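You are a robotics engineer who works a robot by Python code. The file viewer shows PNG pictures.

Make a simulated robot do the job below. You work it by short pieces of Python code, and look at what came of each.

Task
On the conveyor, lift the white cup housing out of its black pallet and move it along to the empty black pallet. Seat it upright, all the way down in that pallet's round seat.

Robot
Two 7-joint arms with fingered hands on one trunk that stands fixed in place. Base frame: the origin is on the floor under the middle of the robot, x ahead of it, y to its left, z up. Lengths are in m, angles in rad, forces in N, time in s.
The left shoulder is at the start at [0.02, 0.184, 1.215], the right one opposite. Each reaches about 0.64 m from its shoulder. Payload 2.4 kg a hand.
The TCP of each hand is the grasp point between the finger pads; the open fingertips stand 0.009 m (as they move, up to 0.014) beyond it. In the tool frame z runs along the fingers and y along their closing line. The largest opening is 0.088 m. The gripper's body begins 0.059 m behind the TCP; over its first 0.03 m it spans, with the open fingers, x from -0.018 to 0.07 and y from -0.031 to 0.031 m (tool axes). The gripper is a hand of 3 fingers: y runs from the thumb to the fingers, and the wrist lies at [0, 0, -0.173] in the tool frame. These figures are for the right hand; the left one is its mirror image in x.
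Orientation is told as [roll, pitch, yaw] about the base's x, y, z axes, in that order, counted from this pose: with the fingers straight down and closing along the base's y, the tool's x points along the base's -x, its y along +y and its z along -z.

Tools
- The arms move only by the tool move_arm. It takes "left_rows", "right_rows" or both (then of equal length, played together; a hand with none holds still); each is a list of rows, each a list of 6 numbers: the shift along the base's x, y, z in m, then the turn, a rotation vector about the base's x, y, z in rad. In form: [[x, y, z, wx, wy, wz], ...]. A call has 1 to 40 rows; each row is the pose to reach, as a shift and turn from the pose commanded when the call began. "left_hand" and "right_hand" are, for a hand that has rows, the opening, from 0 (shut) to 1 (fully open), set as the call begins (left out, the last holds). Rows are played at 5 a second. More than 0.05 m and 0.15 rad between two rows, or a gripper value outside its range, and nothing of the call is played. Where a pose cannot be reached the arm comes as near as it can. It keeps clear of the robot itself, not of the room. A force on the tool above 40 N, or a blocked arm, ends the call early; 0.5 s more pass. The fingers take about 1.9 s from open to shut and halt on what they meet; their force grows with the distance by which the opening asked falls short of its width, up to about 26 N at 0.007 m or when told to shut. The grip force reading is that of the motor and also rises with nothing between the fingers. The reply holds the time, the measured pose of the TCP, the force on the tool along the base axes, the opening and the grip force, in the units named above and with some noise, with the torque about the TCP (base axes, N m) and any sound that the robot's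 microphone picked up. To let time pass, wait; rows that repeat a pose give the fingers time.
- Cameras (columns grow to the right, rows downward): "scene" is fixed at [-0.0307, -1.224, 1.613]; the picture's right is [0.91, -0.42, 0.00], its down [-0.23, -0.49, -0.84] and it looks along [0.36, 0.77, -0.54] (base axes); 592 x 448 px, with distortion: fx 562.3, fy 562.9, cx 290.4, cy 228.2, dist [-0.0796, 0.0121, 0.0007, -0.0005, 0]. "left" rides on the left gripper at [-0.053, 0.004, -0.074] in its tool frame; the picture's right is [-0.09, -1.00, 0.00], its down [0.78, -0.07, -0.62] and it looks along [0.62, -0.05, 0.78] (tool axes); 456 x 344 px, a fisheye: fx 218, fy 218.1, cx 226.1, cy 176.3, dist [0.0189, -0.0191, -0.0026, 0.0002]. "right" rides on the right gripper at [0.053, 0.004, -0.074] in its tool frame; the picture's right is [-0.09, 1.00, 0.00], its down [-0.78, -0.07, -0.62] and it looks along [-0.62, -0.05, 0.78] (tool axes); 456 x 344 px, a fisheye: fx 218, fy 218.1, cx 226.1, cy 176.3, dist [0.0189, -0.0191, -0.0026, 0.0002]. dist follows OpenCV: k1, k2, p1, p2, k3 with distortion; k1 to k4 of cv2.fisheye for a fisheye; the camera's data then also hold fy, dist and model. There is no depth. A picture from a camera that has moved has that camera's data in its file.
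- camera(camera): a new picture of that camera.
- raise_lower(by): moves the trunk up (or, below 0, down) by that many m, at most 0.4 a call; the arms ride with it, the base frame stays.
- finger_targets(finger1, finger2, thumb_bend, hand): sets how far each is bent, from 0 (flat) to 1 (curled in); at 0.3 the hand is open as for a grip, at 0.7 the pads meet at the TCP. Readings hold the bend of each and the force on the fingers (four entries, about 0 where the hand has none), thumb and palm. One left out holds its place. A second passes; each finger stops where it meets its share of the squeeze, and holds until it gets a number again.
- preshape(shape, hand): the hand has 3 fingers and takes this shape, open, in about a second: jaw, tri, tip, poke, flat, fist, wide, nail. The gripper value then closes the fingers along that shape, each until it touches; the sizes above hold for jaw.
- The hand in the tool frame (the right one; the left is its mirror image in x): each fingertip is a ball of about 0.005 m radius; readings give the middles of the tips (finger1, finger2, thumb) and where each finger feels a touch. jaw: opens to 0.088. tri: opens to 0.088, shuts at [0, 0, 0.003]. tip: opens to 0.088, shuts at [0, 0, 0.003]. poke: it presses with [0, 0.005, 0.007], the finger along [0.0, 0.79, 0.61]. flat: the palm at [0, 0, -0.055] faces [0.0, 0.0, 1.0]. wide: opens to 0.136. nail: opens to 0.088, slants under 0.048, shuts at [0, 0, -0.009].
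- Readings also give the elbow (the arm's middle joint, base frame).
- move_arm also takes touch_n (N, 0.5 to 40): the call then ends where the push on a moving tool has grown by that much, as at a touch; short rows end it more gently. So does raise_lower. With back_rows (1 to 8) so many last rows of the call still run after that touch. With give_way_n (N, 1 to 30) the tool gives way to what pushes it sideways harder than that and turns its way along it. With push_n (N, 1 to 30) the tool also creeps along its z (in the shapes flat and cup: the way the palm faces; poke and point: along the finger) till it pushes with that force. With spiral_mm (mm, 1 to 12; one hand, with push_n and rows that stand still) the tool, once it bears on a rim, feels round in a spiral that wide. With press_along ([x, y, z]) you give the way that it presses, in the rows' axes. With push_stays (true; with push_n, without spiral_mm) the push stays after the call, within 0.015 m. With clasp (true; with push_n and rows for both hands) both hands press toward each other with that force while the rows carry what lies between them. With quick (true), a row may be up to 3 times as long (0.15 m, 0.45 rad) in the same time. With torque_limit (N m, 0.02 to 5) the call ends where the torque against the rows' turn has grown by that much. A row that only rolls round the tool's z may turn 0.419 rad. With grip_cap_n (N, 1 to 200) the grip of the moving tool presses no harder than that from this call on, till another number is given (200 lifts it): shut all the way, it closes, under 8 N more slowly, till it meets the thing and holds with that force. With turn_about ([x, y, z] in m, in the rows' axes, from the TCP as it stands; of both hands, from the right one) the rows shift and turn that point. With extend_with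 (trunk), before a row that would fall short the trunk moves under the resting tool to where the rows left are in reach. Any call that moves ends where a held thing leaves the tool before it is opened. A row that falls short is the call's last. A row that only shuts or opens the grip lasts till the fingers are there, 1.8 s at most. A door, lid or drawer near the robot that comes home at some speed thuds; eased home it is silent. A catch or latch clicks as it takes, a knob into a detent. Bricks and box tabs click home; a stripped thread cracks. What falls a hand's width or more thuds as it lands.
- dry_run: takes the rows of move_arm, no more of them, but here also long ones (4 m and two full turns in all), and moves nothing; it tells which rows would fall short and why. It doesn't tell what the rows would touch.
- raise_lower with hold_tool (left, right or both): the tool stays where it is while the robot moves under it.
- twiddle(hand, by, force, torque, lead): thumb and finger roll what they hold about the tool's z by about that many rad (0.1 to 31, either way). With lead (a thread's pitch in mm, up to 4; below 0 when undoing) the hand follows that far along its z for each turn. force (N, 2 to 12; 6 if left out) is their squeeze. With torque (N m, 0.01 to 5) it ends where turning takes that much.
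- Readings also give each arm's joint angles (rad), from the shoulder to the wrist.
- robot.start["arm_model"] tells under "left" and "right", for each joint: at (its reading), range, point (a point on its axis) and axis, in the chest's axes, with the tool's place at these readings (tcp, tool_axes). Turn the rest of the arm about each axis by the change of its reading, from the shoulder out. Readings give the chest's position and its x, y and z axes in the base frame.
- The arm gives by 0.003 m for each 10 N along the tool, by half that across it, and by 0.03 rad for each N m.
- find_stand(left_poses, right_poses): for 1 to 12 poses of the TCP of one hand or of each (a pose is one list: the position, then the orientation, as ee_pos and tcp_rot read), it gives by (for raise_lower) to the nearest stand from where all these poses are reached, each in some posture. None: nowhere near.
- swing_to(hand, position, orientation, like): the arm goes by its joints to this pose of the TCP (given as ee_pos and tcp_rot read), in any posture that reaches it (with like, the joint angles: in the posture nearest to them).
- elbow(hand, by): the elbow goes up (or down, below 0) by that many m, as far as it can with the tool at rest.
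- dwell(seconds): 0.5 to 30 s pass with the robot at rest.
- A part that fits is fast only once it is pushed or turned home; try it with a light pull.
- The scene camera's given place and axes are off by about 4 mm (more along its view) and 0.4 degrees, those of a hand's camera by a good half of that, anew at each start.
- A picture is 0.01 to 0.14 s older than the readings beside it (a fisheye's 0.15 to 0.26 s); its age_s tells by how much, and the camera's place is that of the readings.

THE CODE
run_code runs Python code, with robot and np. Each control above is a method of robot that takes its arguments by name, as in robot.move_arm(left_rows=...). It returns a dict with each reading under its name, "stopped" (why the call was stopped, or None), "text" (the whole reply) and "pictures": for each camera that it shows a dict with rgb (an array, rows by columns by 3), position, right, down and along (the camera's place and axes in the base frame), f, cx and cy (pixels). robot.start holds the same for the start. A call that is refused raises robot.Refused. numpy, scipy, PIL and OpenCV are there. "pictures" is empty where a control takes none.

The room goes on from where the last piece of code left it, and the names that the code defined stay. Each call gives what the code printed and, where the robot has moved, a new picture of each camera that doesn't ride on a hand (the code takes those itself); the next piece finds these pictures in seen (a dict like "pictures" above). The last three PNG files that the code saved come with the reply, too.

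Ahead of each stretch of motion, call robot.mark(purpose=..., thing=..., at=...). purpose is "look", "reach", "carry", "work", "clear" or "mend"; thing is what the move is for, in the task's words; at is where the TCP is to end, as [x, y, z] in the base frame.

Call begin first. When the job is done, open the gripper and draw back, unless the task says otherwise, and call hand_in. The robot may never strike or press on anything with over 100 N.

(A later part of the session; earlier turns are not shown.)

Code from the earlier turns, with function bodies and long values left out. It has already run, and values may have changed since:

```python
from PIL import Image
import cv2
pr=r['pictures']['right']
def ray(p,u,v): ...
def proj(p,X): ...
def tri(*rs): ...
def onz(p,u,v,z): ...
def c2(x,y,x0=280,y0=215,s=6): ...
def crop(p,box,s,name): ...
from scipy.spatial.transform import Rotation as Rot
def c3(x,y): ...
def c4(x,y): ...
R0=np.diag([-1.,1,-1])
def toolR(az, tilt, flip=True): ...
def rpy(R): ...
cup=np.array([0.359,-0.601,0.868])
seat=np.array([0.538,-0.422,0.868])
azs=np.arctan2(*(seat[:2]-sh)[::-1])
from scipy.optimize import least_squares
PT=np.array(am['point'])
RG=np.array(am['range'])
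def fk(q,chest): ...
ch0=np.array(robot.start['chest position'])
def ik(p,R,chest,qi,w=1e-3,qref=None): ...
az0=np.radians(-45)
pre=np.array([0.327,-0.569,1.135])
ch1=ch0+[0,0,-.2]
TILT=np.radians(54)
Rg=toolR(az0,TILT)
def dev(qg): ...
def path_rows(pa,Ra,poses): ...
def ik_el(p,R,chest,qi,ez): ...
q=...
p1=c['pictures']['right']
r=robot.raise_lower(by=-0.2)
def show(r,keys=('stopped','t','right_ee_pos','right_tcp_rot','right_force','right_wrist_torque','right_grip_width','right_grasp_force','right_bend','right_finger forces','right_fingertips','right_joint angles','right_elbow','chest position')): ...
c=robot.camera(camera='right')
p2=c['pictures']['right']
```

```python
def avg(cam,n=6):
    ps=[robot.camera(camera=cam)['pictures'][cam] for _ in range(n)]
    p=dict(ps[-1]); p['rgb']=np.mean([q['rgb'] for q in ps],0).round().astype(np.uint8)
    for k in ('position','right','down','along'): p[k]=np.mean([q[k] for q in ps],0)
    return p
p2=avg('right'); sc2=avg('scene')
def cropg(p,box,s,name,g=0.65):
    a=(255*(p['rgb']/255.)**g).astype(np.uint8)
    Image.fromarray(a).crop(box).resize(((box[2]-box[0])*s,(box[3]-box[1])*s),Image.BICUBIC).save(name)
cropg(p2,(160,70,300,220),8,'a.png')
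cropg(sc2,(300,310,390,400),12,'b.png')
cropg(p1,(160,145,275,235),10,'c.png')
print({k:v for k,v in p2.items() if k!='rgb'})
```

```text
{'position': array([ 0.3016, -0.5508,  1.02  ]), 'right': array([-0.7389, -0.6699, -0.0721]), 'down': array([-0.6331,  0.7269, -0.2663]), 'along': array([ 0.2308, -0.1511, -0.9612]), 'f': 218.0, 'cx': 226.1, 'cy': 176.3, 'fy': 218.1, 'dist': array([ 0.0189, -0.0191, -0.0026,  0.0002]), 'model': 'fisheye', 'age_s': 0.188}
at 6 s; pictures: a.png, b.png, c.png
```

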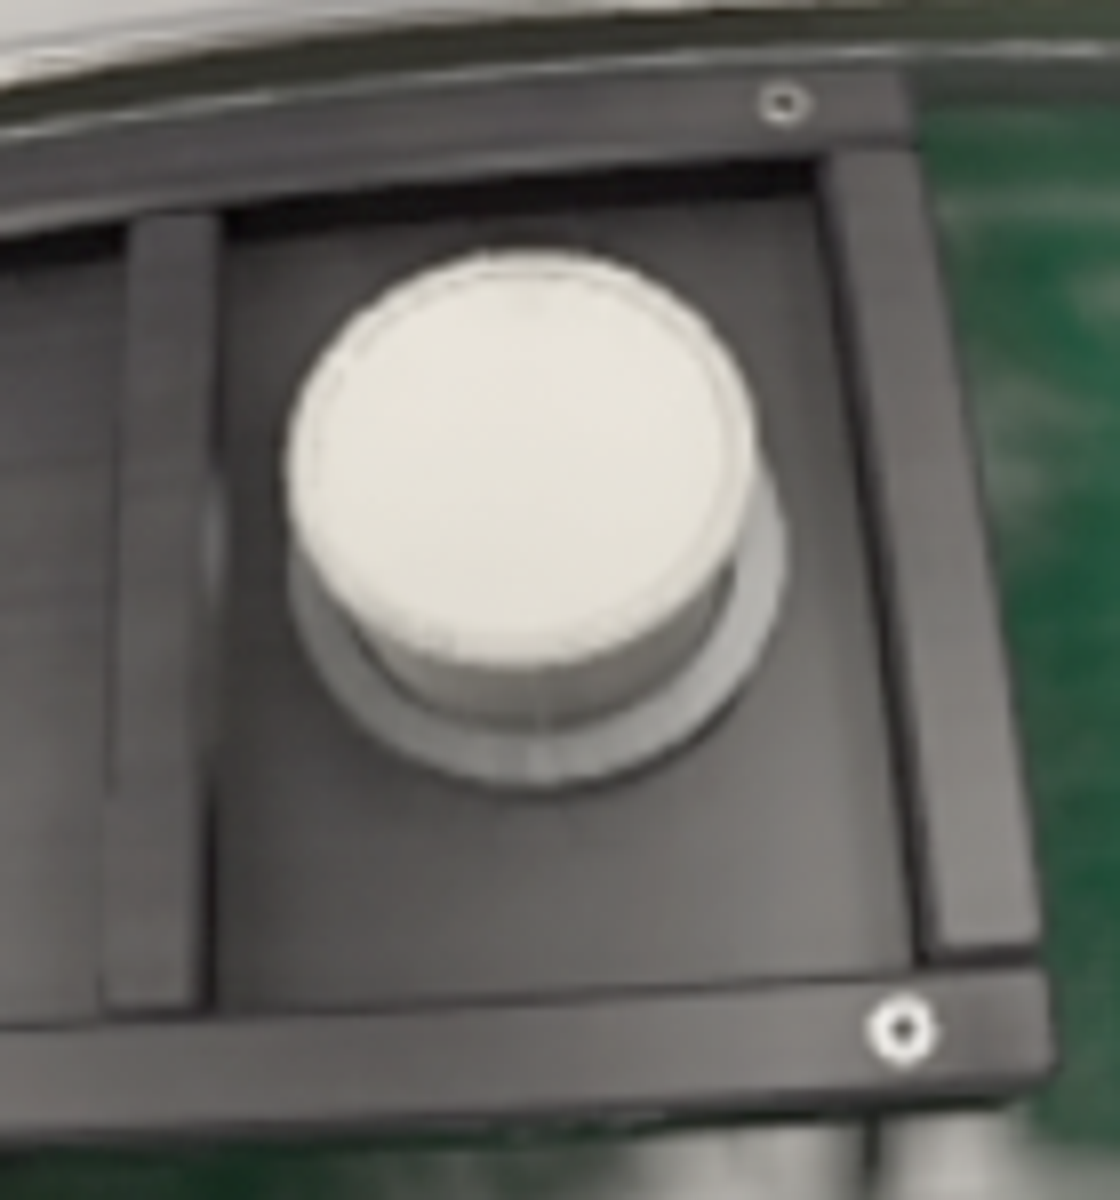

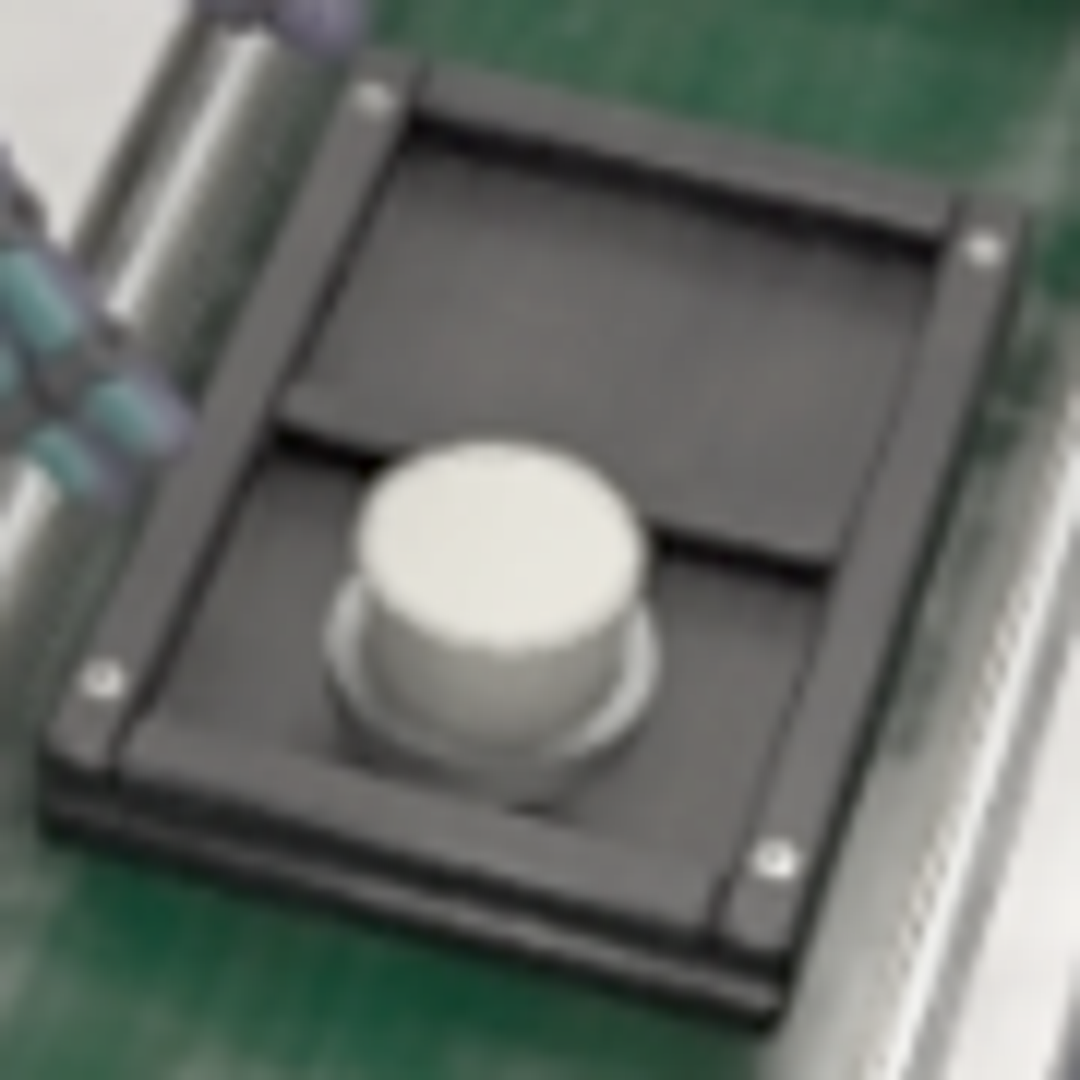

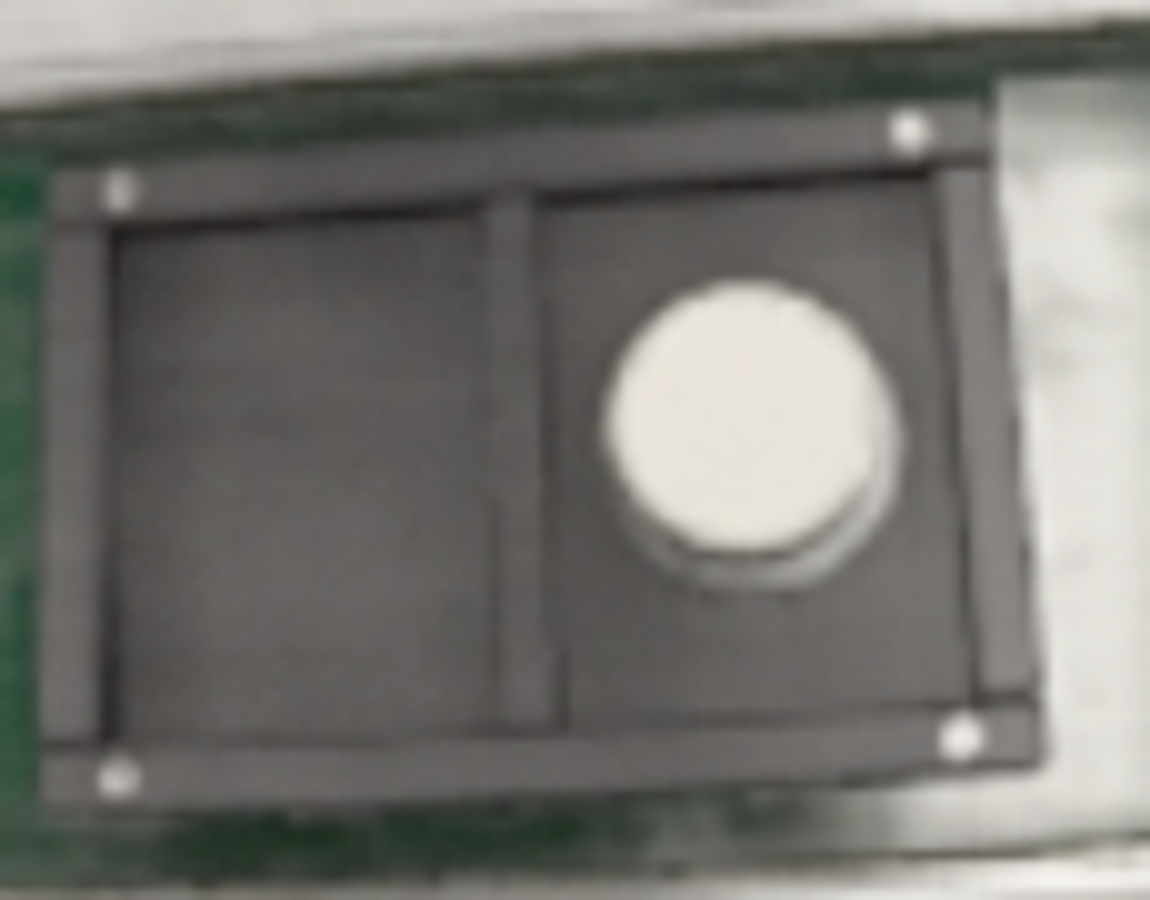

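```python
from scipy import ndimage as ndi
def gray(p): return p['rgb'].astype(float).mean(2)
def blob(p,uv,rad=2.5):
    g=gray(p); u,v=uv
    for _ in range(5):
        yy,xx=np.mgrid[int(v)-7:int(v)+9,int(u)-7:int(u)+9]
        G=g[yy,xx]; d=np.hypot(xx-u,yy-v)
        bg=np.median(G[(d>rad)&(d<rad+1.5)]); w=np.clip(G-bg,0,None)*(d<=rad)
        u=(w*xx).sum()/w.sum(); v=(w*yy).sum()/w.sum()
    return (u,v)
ca=lambda x,y:c2(x,y,160,70,8); cb=lambda x,y:c2(x,y,300,310,12); cc=lambda x,y:c2(x,y,160,145,10); cf=lambda x,y:c2(x,y,0,0,3)
views={'sc':sc2,'pr':pr,'p1':p1,'p2':p2}
obs=[('p2','ANR',ca(785,102)),('p2','ANL',ca(902,1029)),('p2','AFR',cf(346,304)),('p2','BNR',cf(129,367)),('p2','BNL',cf(82,620)),
('sc','ANL',cb(102,679)),('sc','ANR',cb(773,859)),('sc','AFL',cb(373,97)),('sc','AFR',cb(983,248)),
('sc','BNL',blob(sc2,c2(398,421))),('sc','BFR',blob(sc2,c2(752,270))),('sc','BNR',blob(sc2,c2(682,486))),('sc','BFL',blob(sc2,c2(492,215))),
('p1','ANR',cc(908,131)),('p1','ANL',cc(961,738)),('p1','AFR',cc(119,190)),('p1','AFL',cc(119,777)),('p1','BFR',blob(p1,cf(204,522))),('p1','BFL',blob(p1,cf(191,664))),
('pr','ANL',c3(134,117)),('pr','ANR',c3(106,268)),('pr','BNL',c3(657,430)),('pr','BFR',c3(800,643))]
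names=sorted({o[1] for o in obs})
def adj(p,e):
    M=np.stack([p['right'],p['down'],p['along']],1); U,_,V=np.linalg.svd(M); M=U@V
    M2=M@Rot.from_rotvec(e[3:]).as_matrix(); q=dict(p)
    q['position']=p['position']+M@e[:3]; q['right'],q['down'],q['along']=M2.T; return q
def bundle():
    names=sorted({o[1] for o in obs})
    X0=[tri(*[ray(views[v],*uv) for v,n2,uv in obs if n2==n])[0] for n in names]
    def f(x):
        V={k:adj(p,x[:6] if k=='sc' else x[6:12]) for k,p in views.items()}
        P=dict(zip(names,x[12:].reshape(-1,3)))
        r=[(proj(V[v],P[n])[0]-uv)/(0.25 if v=='sc' else 0.5) for v,n,uv in obs]
        zs=np.array([P[n][2] for n in names if n[0] in 'AB'])
        return np.r_[np.ravel(r),x[:3]/.003,x[3:6]/.005,x[6:9]/.0015,x[9:12]/.003,(zs-zs.mean())/.0003]
    s=least_squares(f,np.r_[np.zeros(12),np.ravel(X0)],x_scale=1e-3)
    V={k:adj(p,s.x[:6] if k=='sc' else s.x[6:12]) for k,p in views.items()}
    return s,V,dict(zip(names,s.x[12:].reshape(-1,3)))
s,V,P=bundle()
print(s.x[:12].round(4),np.abs(s.fun[:2*len(obs)]).max())
for n in P: print(n,P[n].round(4))
print('w',np.linalg.norm(P['ANL']-P['ANR']),np.linalg.norm(P['BNL']-P['BNR']),'l',np.linalg.norm(P['ANL']-P['AFL']),np.linalg.norm(P['BNL']-P['BFL']))
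def circ(c,r,n=72):
    a=np.linspace(0,2*np.pi,n,endpoint=False); return np.stack([c[0]+r*np.cos(a),c[1]+r*np.sin(a),c[2]+0*a],1)
def fitcirc(pts,x0):
    def f(x):
        out=[]
        for v,uv in pts:
            o,d=ray(V[v],*uv); X=o+d*(x[2]-o[2])/d[2]; out.append((np.hypot(*(X[:2]-x[:2]))-x[3])*1000)
        return out
    s=least_squares(f,x0); return s.x.round(4),np.round(s.fun,1)
top=[('p2',ca(*a)) for a in [(286,465),(520,249),(756,440),(350,320),(690,310)]]+[('sc',cb(*a)) for a in [(356,538),(500,441),(644,550),(410,462),(600,475)]]+[('p1',cc(*a)) for a in [(606,420),(745,281),(650,315)]]
print('top',fitcirc(top,[.359,-.601,.88,.022]))
ring=[('p2',ca(*a)) for a in [(289,570),(350,712),(535,787),(700,720),(789,545)]]+[('sc',cb(*a)) for a in [(325,635),(660,660),(400,735),(590,745)]]+[('p1',cc(*a)) for a in [(903,440),(760,590),(860,545)]]
print('ringA outer',fitcirc(ring,[.359,-.601,.858,.026]))
print('end bar corner',tri(ray(V['p2'],*ca(1040,940)),ray(V['sc'],*cb(122,768)),ray(V['p1'],*cc(1033,690))))
cropg(p2,(0,110,70,220),10,'a.png'); cropg(sc2,(340,240,415,312),14,'b.png')
```

```text
[-0.0005  0.0011 -0.0031  0.0033  0.0008 -0.0041  0.0001 -0.0003  0.0002
 -0.005   0.0039 -0.0006] 1.2559597063873298
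AFL [ 0.4015 -0.486   0.8642]
AFR [ 0.4744 -0.56    0.8641]
ANL [ 0.3019 -0.5853  0.8642]
ANR [ 0.3754 -0.6588  0.8642]
BFL [ 0.5805 -0.3059  0.8642]
BFR [ 0.6536 -0.3806  0.8642]
BNL [ 0.4813 -0.4055  0.8642]
BNR [ 0.5554 -0.4783  0.8641]
w 0.10392632911164064 0.10397776439062216 l 0.1406548870786891 0.14056878134806192
top (array([ 0.3613, -0.6002,  0.8809,  0.0218]), array([-1. , -0.4,  0.1, -0.9, -0.3,  0.1,  0.5, -0.3, -0.1,  0.2,  0.3,
        0.7,  1. ]))
ringA outer (array([ 0.3607, -0.6004,  0.8618,  0.0255]), array([-0.5,  0.2,  0.9,  0.1,  0. , -0.2,  0.2, -0.5,  0.1,  0.2, -0.4,
       -0.2]))
end bar corner (array([ 0.29761495, -0.60039943,  0.86192648]), [0.0006, 0.0003, 0.0007])
at 6 s; pictures: a.png, b.png
```

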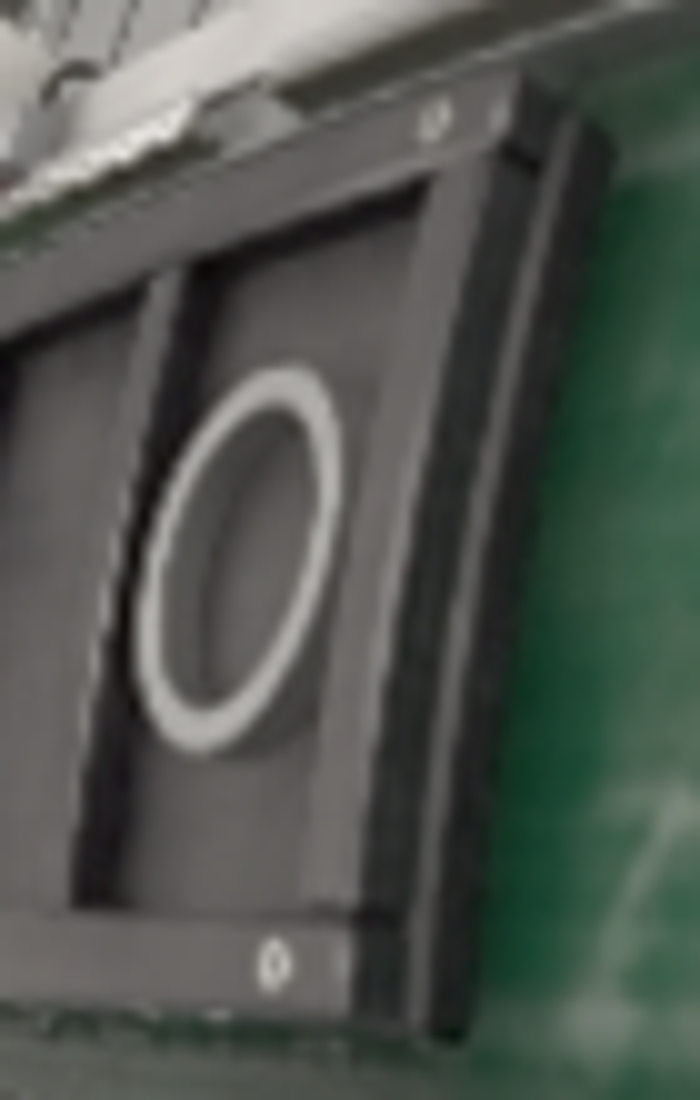

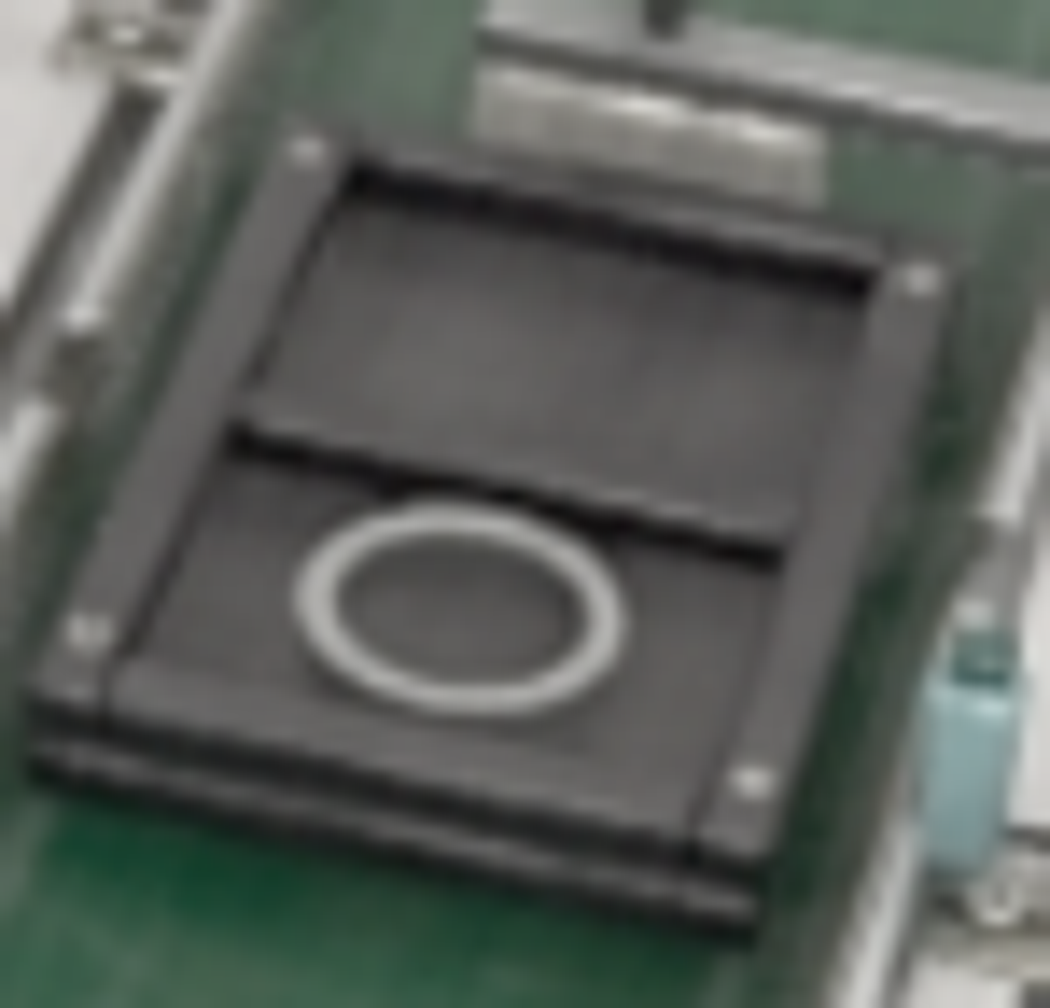

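```python
ca2=lambda x,y:c2(x,y,0,110,10); cb2=lambda x,y:c2(x,y,340,240,14)
def edge_pts(p,c,r,sign,angs=None,span=0.003):
    # strongest radial gray edge near circle (c,r); sign=+1 brightening outward
    g=gray(p); out=[]
    for a in (np.linspace(0,2*np.pi,36,endpoint=False) if angs is None else angs):
        rs=np.linspace(r-span,r+span,61)
        X=np.stack([c[0]+rs*np.cos(a),c[1]+rs*np.sin(a),c[2]+0*rs],1); uv=proj(p,X)
        val=ndi.map_coordinates(g,[uv[:,1],uv[:,0]],order=3); d=sign*np.gradient(val); i=np.argmax(d)
        if 0<i<60: out.append(tuple(uv[i]))
    return out
def ridge_pts(p,c,r,angs=None,span=0.006):
    g=gray(p); out=[]
    for a in (np.linspace(0,2*np.pi,36,endpoint=False) if angs is None else angs):
        rs=np.linspace(r-span,r+span,61)
        X=np.stack([c[0]+rs*np.cos(a),c[1]+rs*np.sin(a),c[2]+0*rs],1); uv=proj(p,X)
        val=ndi.map_coordinates(g,[uv[:,1],uv[:,0]],order=3); w=np.clip(val-(val.max()+val.min())/2,0,None)
        out.append(tuple((uv*w[:,None]).sum(0)/w.sum()))
    return out
cB=np.array([.5405,-.4203,.862])
for it in range(2):
    pts=[(v,uv) for v in ('sc','p2','pr') for uv in ridge_pts(V[v],cB,.023)]
    x,res=fitcirc(pts,[*cB,.023]); cB=x[:3]; print('ringB mid',x,res.std())
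for nm,r_,sg in (('outer',.0255,-1),('inner',.0205,1)):
    pts=[(v,uv) for v in ('sc','p2') for uv in edge_pts(V[v],cB,r_,sg)]
    x,res=fitcirc(pts,[*cB,r_]); print(nm,x,res.std())
# floor depth: bottom edge of the bore in p2
for z in (.848,.85,.852,.854,.856):
    print(z,[np.linalg.norm(onz(V['p2'],*ca2(*a),z)[:2]-cB[:2]).round(4) for a in [(205,600),(225,510),(203,670),(260,440)]])
cT=np.array([.3613,-.6002,.881])
pts=[(v,uv) for v in ('sc','p2','p1') for uv in edge_pts(V[v],cT,.0218,-1)]
x,res=fitcirc(pts,[*cT,.0218]); print('top',x,res.std())
def overlay(p,box,s,circles,name,g=.65):
    a=(255*(p['rgb']/255.)**g).astype(np.uint8)
    im=np.array(Image.fromarray(a).crop(box).resize(((box[2]-box[0])*s,(box[3]-box[1])*s),Image.BICUBIC))
    for X,col in circles:
        for u,v in proj(p,X): cv2.circle(im,(int((u-box[0]+.5)*s),int((v-box[1]+.5)*s)),2,col,-1)
    Image.fromarray(im).save(name)
cA=np.array([.3607,-.6004,.8618])
cs=[(circ(cT,.0215),(255,0,0)),(circ(cA,.0255),(0,0,255)),(circ(cA,.0200),(0,255,0)),(circ(cT-[0,0,.004],.0215),(255,0,255))]
overlay(V['p2'],(185,90,270,180),12,cs,'a.png'); overlay(V['sc'],(320,340,362,382),24,cs,'b.png')
print('A ring rel',cA[:2]-(P['ANL']+P['ANR'])[:2]/2,'B',cB[:2]-(P['BNL']+P['BNR'])[:2]/2)
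```

```text
ringB mid [ 0.5405 -0.4205  0.8606  0.0225] 0.6505636207868974
ringB mid [ 0.5405 -0.4205  0.8606  0.0225] 0.6814179469175612
outer [ 0.5411 -0.4193  0.8596  0.0253] 0.3631990917484701
inner [ 0.5413 -0.4192  0.8592  0.02  ] 0.3333217590583135
0.848 [np.float64(0.0258), np.float64(0.0276), np.float64(0.0252), np.float64(0.0283)]
0.85 [np.float64(0.0225), np.float64(0.0241), np.float64(0.0226), np.float64(0.0253)]
0.852 [np.float64(0.0193), np.float64(0.0207), np.float64(0.0203), np.float64(0.0225)]
0.854 [np.float64(0.0161), np.float64(0.0173), np.float64(0.0183), np.float64(0.0199)]
0.856 [np.float64(0.0131), np.float64(0.0139), np.float64(0.0168), np.float64(0.0176)]
top [ 0.3608 -0.6003  0.8811  0.0214] 0.5608924955804219
A ring rel [0.02204672 0.02167248] B [0.02215314 0.02139032]
at 6 s; pictures: a.png, b.png
```

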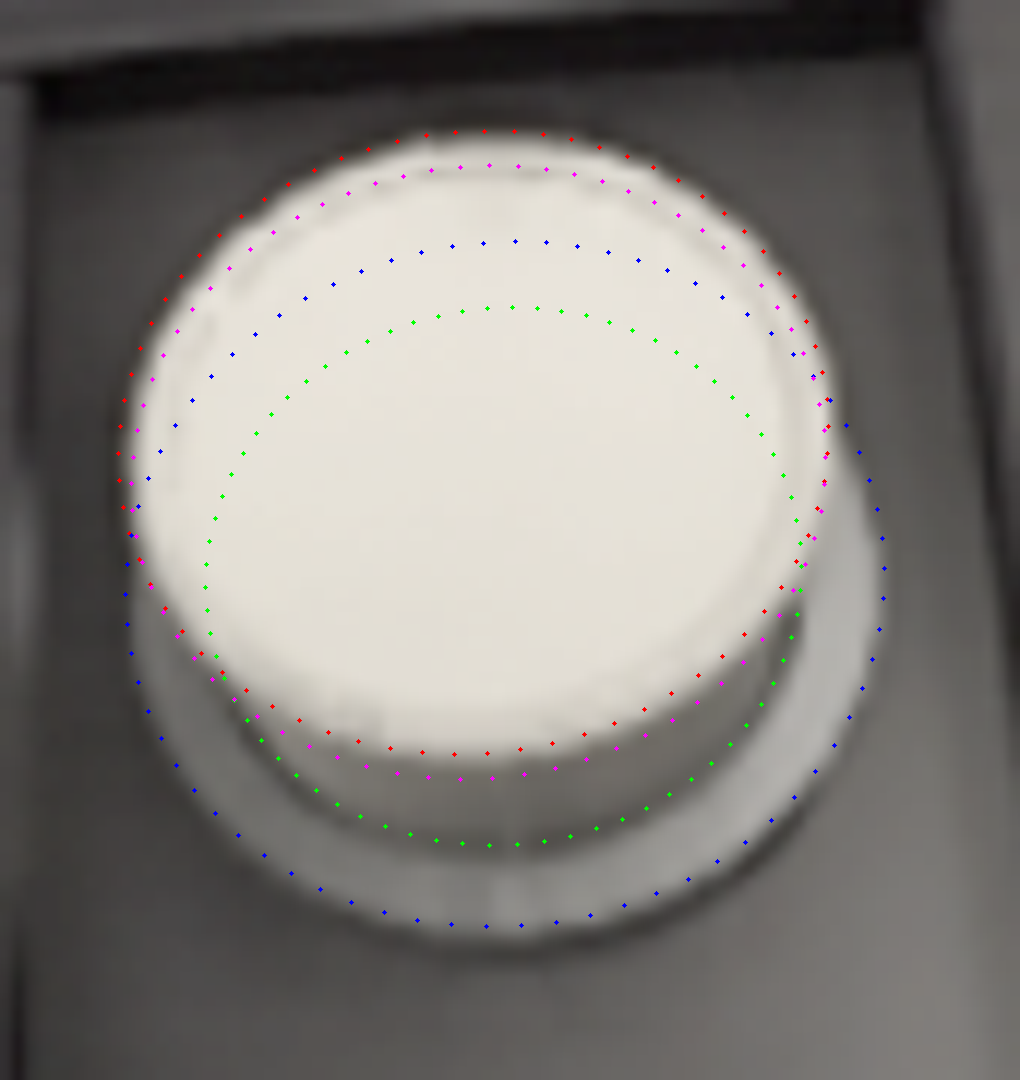

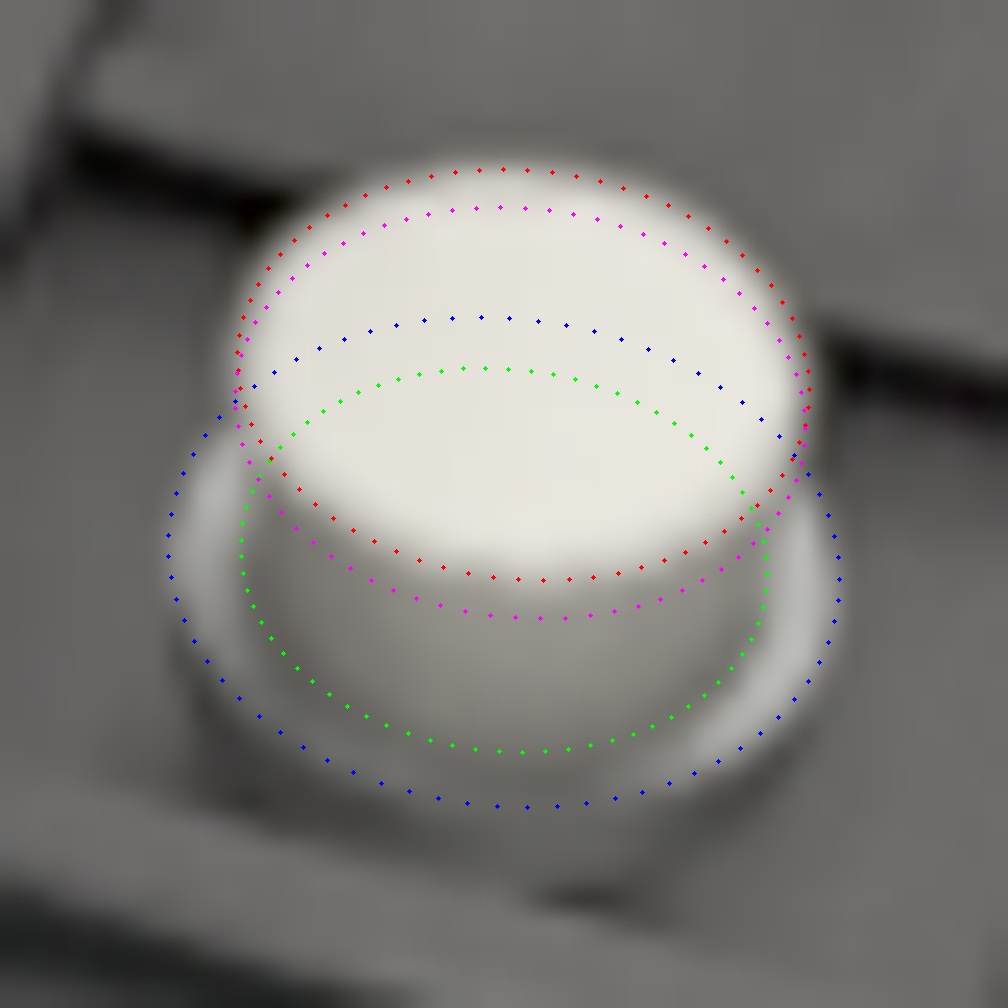

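```python
def pose(r): return np.array(r['right_ee_pos']),Rot.from_euler('xyz',r['right_tcp_rot']).as_matrix()@R0
def tips(r):
    p,R=pose(r); return np.array(r['right_fingertips'])@R.T+p
def ball(p,c,rad=.005,n=24):
    d=c-p['position']; d/=np.linalg.norm(d); a=np.cross(d,[0.1,0.2,1]); a/=np.linalg.norm(a); b=np.cross(d,a)
    t=np.linspace(0,2*np.pi,n,endpoint=False); return c+rad*(np.outer(np.cos(t),a)+np.outer(np.sin(t),b))
T=tips(c); print(T.round(4))
overlay(V['p2'],(90,110,380,200),5,[(ball(V['p2'],t),(255,0,0)) for t in T]+[(ball(p2,t),(0,255,0)) for t in T],'a.png')
overlay(V['sc'],(275,285,345,360),14,[(ball(V['sc'],t),(255,0,0)) for t in T],'b.png')
```

```text
Traceback (most recent call last):
  File "code13", line 8, in <module>
    T=tips(c); print(T.round(4))
  File "code13", line 4, in tips
    p,R=pose(r); return np.array(r['right_fingertips'])@R.T+p
        ~~~~^^^
  File "code13", line 2, in pose
    def pose(r): return np.array(r['right_ee_pos']),Rot.from_euler('xyz',r['right_tcp_rot']).as_matrix()@R0
                                 ~^^^^^^^^^^^^^^^^
KeyError: 'right_ee_pos'
at 6 s; pictures: none, as the robot has not moved
```

```python
print(r.keys() if isinstance(r,dict) else r)
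T=tips(r); print(T.round(4))
overlay(V['p2'],(90,110,380,200),5,[(ball(V['p2'],t),(255,0,0)) for t in T]+[(ball(p2,t),(0,255,0)) for t in T],'a.png')
overlay(V['sc'],(275,285,345,360),14,[(ball(V['sc'],t),(255,0,0)) for t in T],'b.png')
```

```text
dict_keys(['stopped', 'text', 't', 'left_ee_pos', 'left_tcp_rot', 'left_force', 'left_wrist_torque', 'left_grip_width', 'left_grasp_force', 'left_shape', 'left_bend', 'left_finger forces', 'left_fingertips', 'left_joint angles', 'left_elbow', 'right_ee_pos', 'right_tcp_rot', 'right_force', 'right_wrist_torque', 'right_grip_width', 'right_grasp_force', 'right_shape', 'right_bend', 'right_finger forces', 'right_fingertips', 'right_joint angles', 'right_elbow', 'trunk travel left (down, up)', 'chest position', 'chest axes', 'pictures'])
[[ 0.2973 -0.6107  0.9378]
 [ 0.2905 -0.6042  0.9252]
 [ 0.3642 -0.5361  0.9327]]
at 6 s; pictures: a.png, b.png
```

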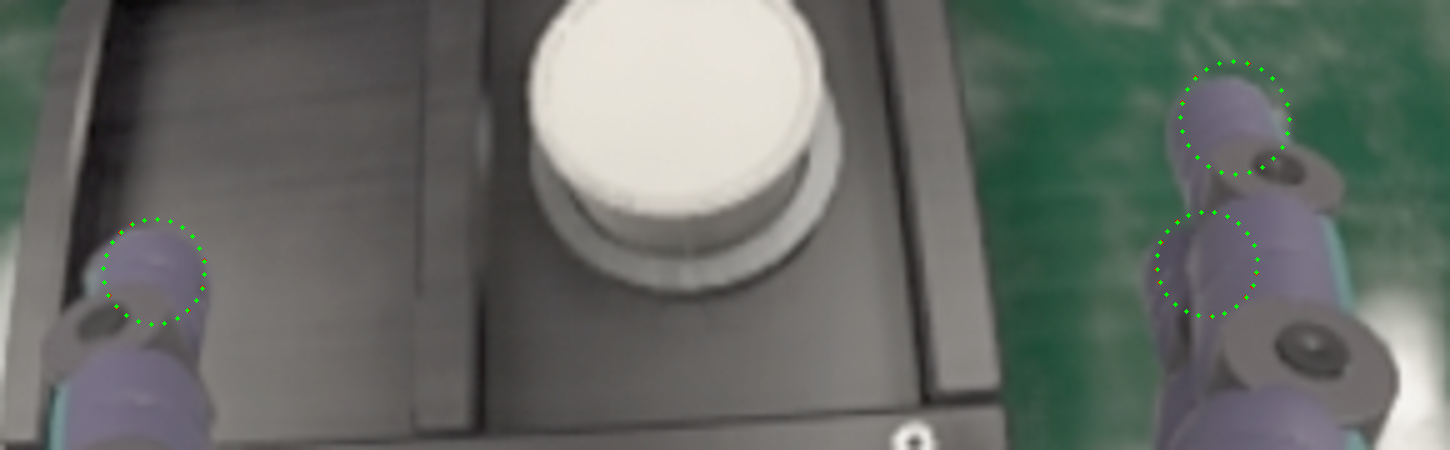

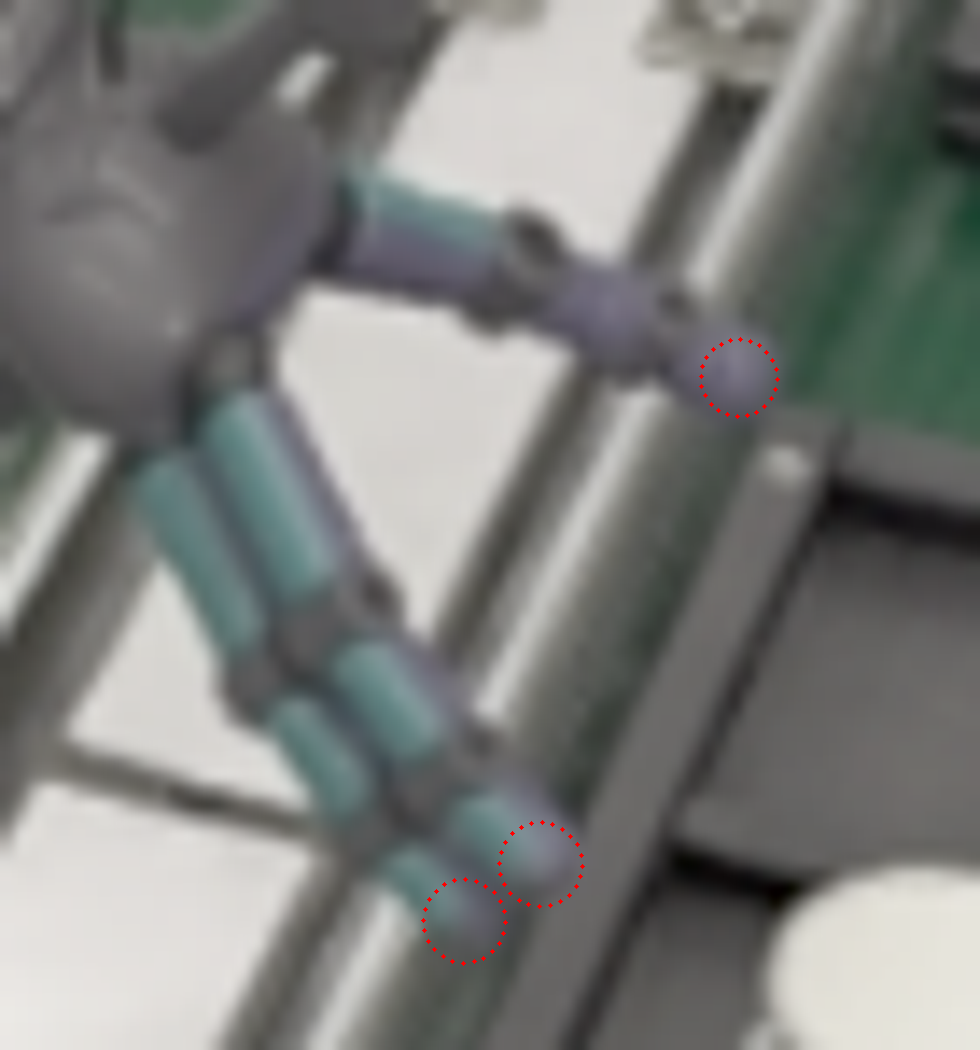

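```python
print(proj(V['p2'],T),proj(p2,T))
AZ=np.radians(-36); RG_=toolR(AZ,TILT); zt=0.008
cupxy=np.array([.3608,-.6003]); dAB=np.array([.1800,.1801,0])
grasp=np.r_[cupxy,0.874]-zt*RG_[:,2]; print(grasp.round(4),(grasp+dAB).round(4))
pc,Rc=pre+[0,0,-.2],Rg   # commanded pose now
def slerp(Ra,Rb,s): return Rot.from_rotvec(Rot.from_matrix(Rb@Ra.T).as_rotvec()*s).as_matrix()@Ra
poses=[(grasp+[0,0,.012],RG_),(grasp,RG_),(grasp+[0,0,.035],RG_),(grasp+dAB/2+[0,0,.04],RG_),(grasp+dAB+[0,0,.03],RG_),(grasp+dAB+[.003,-.003,-.003],RG_)]
print(robot.dry_run(right_rows=path_rows(pc,Rc,poses))['text'])
print(np.linalg.norm(grasp+dAB-.173*RG_[:,2]-(ch1+PT[1])))
```

```text
[[336.51943877 133.12711702]
 [330.9149243  162.33403185]
 [120.36514322 163.84882378]] [[337.30956361 133.4593206 ]
 [331.79705403 162.66562638]
 [121.70783135 164.29237008]]
[ 0.3556 -0.5965  0.8787] [ 0.5356 -0.4164  0.8787]
every row is in reach
right fingertips at the last pose, as now bent (base frame): [[0.516, -0.464, 0.88], [0.509, -0.458, 0.867], [0.57, -0.38, 0.874]]
0.42974275791346733
at 6 s; pictures: scene
```

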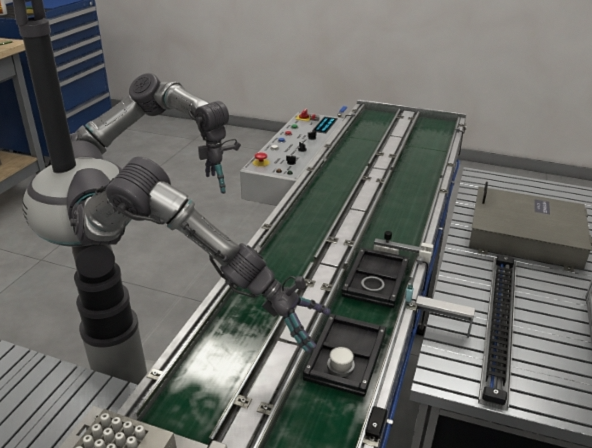

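```python
def go(poses,**kw):
    global pc,Rc
    r=robot.move_arm(right_rows=path_rows(pc,Rc,poses),**kw)
    if r['stopped'] is None: pc,Rc=poses[-1]
    else: print('STOPPED',r['stopped'])
    return r
app=grasp+[0,0,.012]
robot.mark(purpose="reach",thing="white cup housing",at=list(grasp))
poses=[]
for s_,sz in ((.15,.06),(.42,.22),(.7,.45),(.9,.7),(1,.9),(1,1)):
    poses.append((np.r_[pc[:2]+(app[:2]-pc[:2])*s_,pc[2]+(app[2]-pc[2])*sz],slerp(Rc,RG_,s_)))
r=go(poses,right_hand=0.61); show(r); print(tips(r).round(4),rpy(RG_))
p3=avg('right'); sc3=avg('scene'); E=s.x.copy()
v3=adj(p3,E[6:12]); vs3=adj(sc3,E[:6]); T=tips(r)
cs=[(circ(cT,.0212),(255,0,0)),(circ(cA-[0,0,.001],.0255),(0,0,255))]
overlay(v3,(130,70,330,230),6,cs+[(ball(v3,t),(0,255,0)) for t in T],'a.png')
overlay(vs3,(300,320,375,395),14,cs+[(ball(vs3,t),(0,255,0)) for t in T],'b.png')
```

```text
stopped None
t 7.1
right_ee_pos [0.3552, -0.5972, 0.8907]
right_tcp_rot [-0.003, 0.941, 2.51]
right_force [-0.7, 0.0, 0.4]
right_wrist_torque [0.0, 0.0, 0.01]
right_grip_width 0.0532
right_grasp_force 0.0
right_bend [0.46, 0.46, 0.46]
right_finger forces [0.0, 0.0, 0.0, 0.0, 0.1, 0.1]
right_fingertips [[0.0084, 0.0317, 0.0027], [-0.0075, 0.0312, 0.0029], [-0.0002, -0.0326, 0.0031]]
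right_joint angles [2.648, 1.023, -0.454, 1.29, 0.386, 0.019, 0.574]
right_elbow [0.0954, -0.3971, 1.1085]
chest position [0.0011, -0.001, 1.017]
[[ 0.3423 -0.627   0.8958]
 [ 0.3352 -0.6212  0.8829]
 [ 0.3763 -0.5722  0.8888]] [4.44089210e-16 9.42477796e-01 2.51327412e+00]
at 7 s; pictures: scene, a.png, b.png
```

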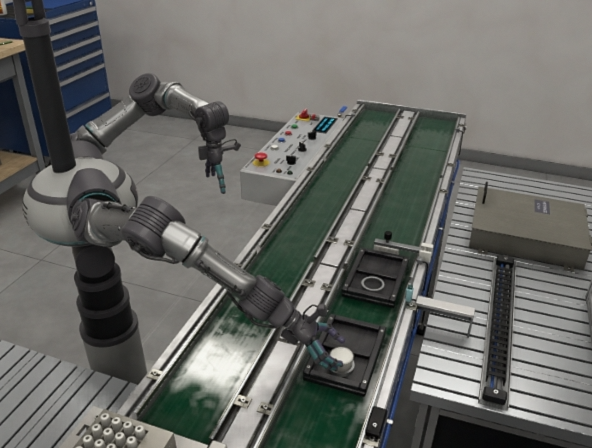

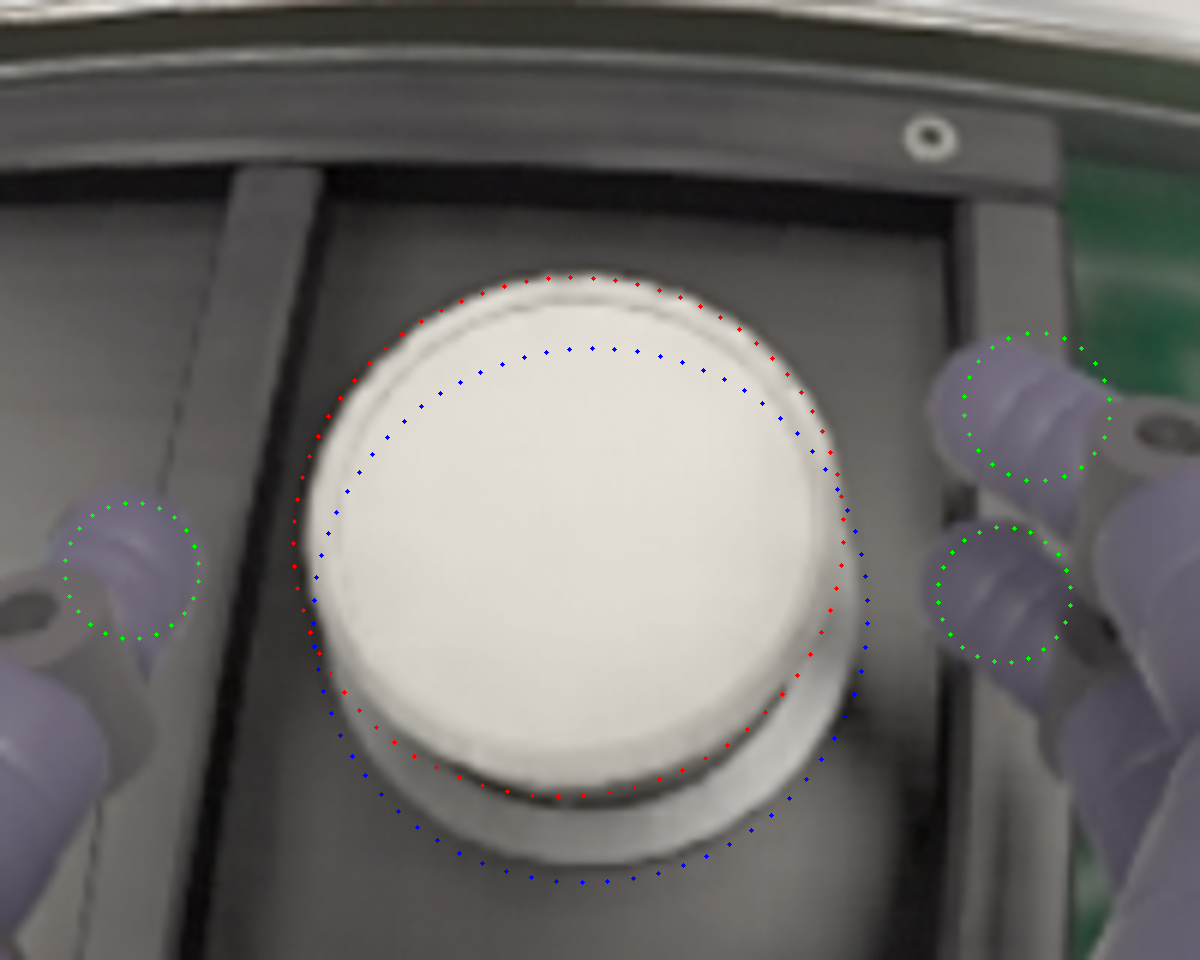

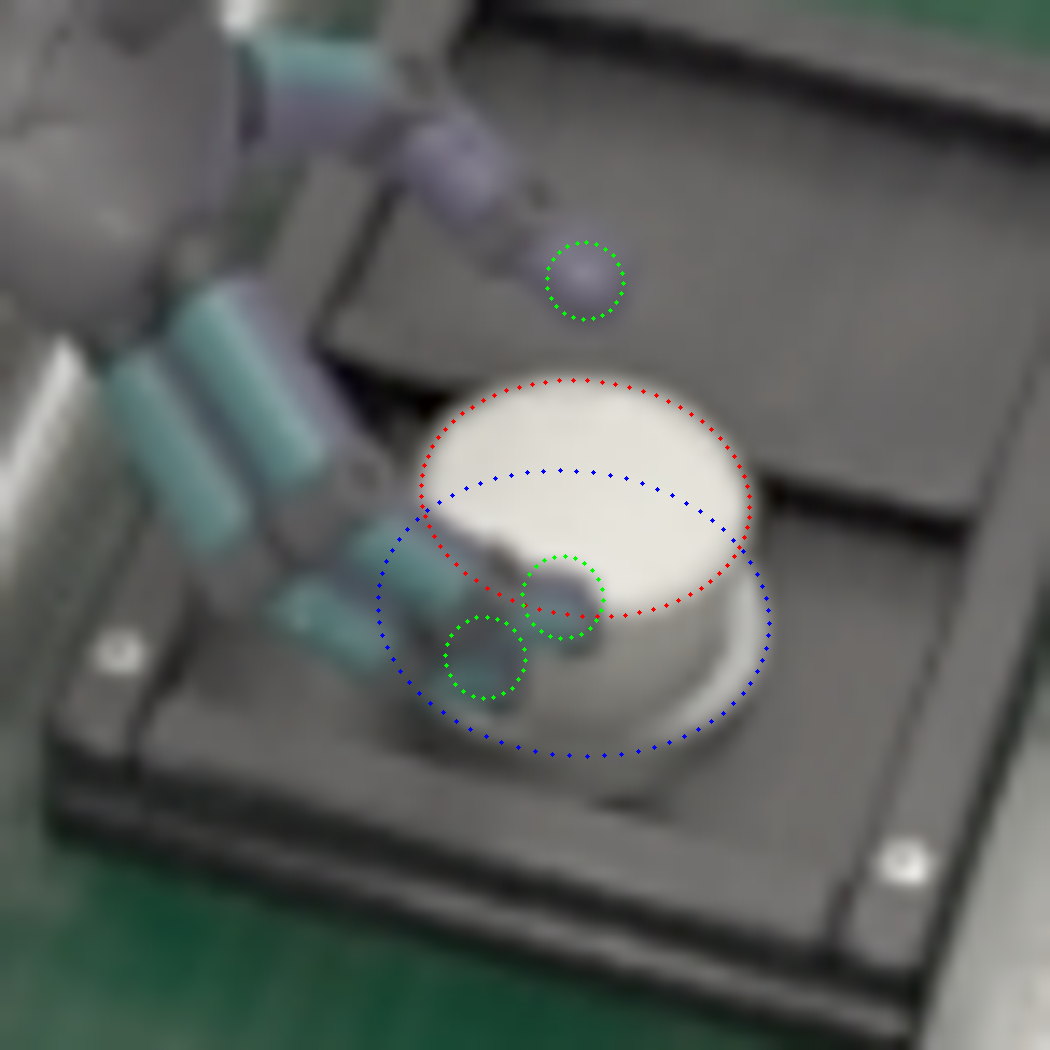

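```python
cropg(p3,(0,0,456,344),3,'r.png')
views['p3']=p3; V['p3']=v3
for n in P: print(n,proj(v3,P[n])[0].round(1), ((proj(v3,P[n])[0]+.5)*3).round(0))
```

```text
AFL [ 55.6 230.2] [168. 692.]
AFR [93. 93.] [280. 281.]
ANL [277.7 273.6] [835. 822.]
ANR [285.3  92.8] [857. 280.]
BFL [-33.6 186.9] [-99. 562.]
BFR [-15.1 117.9] [-44. 355.]
BNL [ -5.8 203.7] [-16. 613.]
BNR [ 21.2 106.8] [ 65. 322.]
at 7 s; pictures: r.png
```

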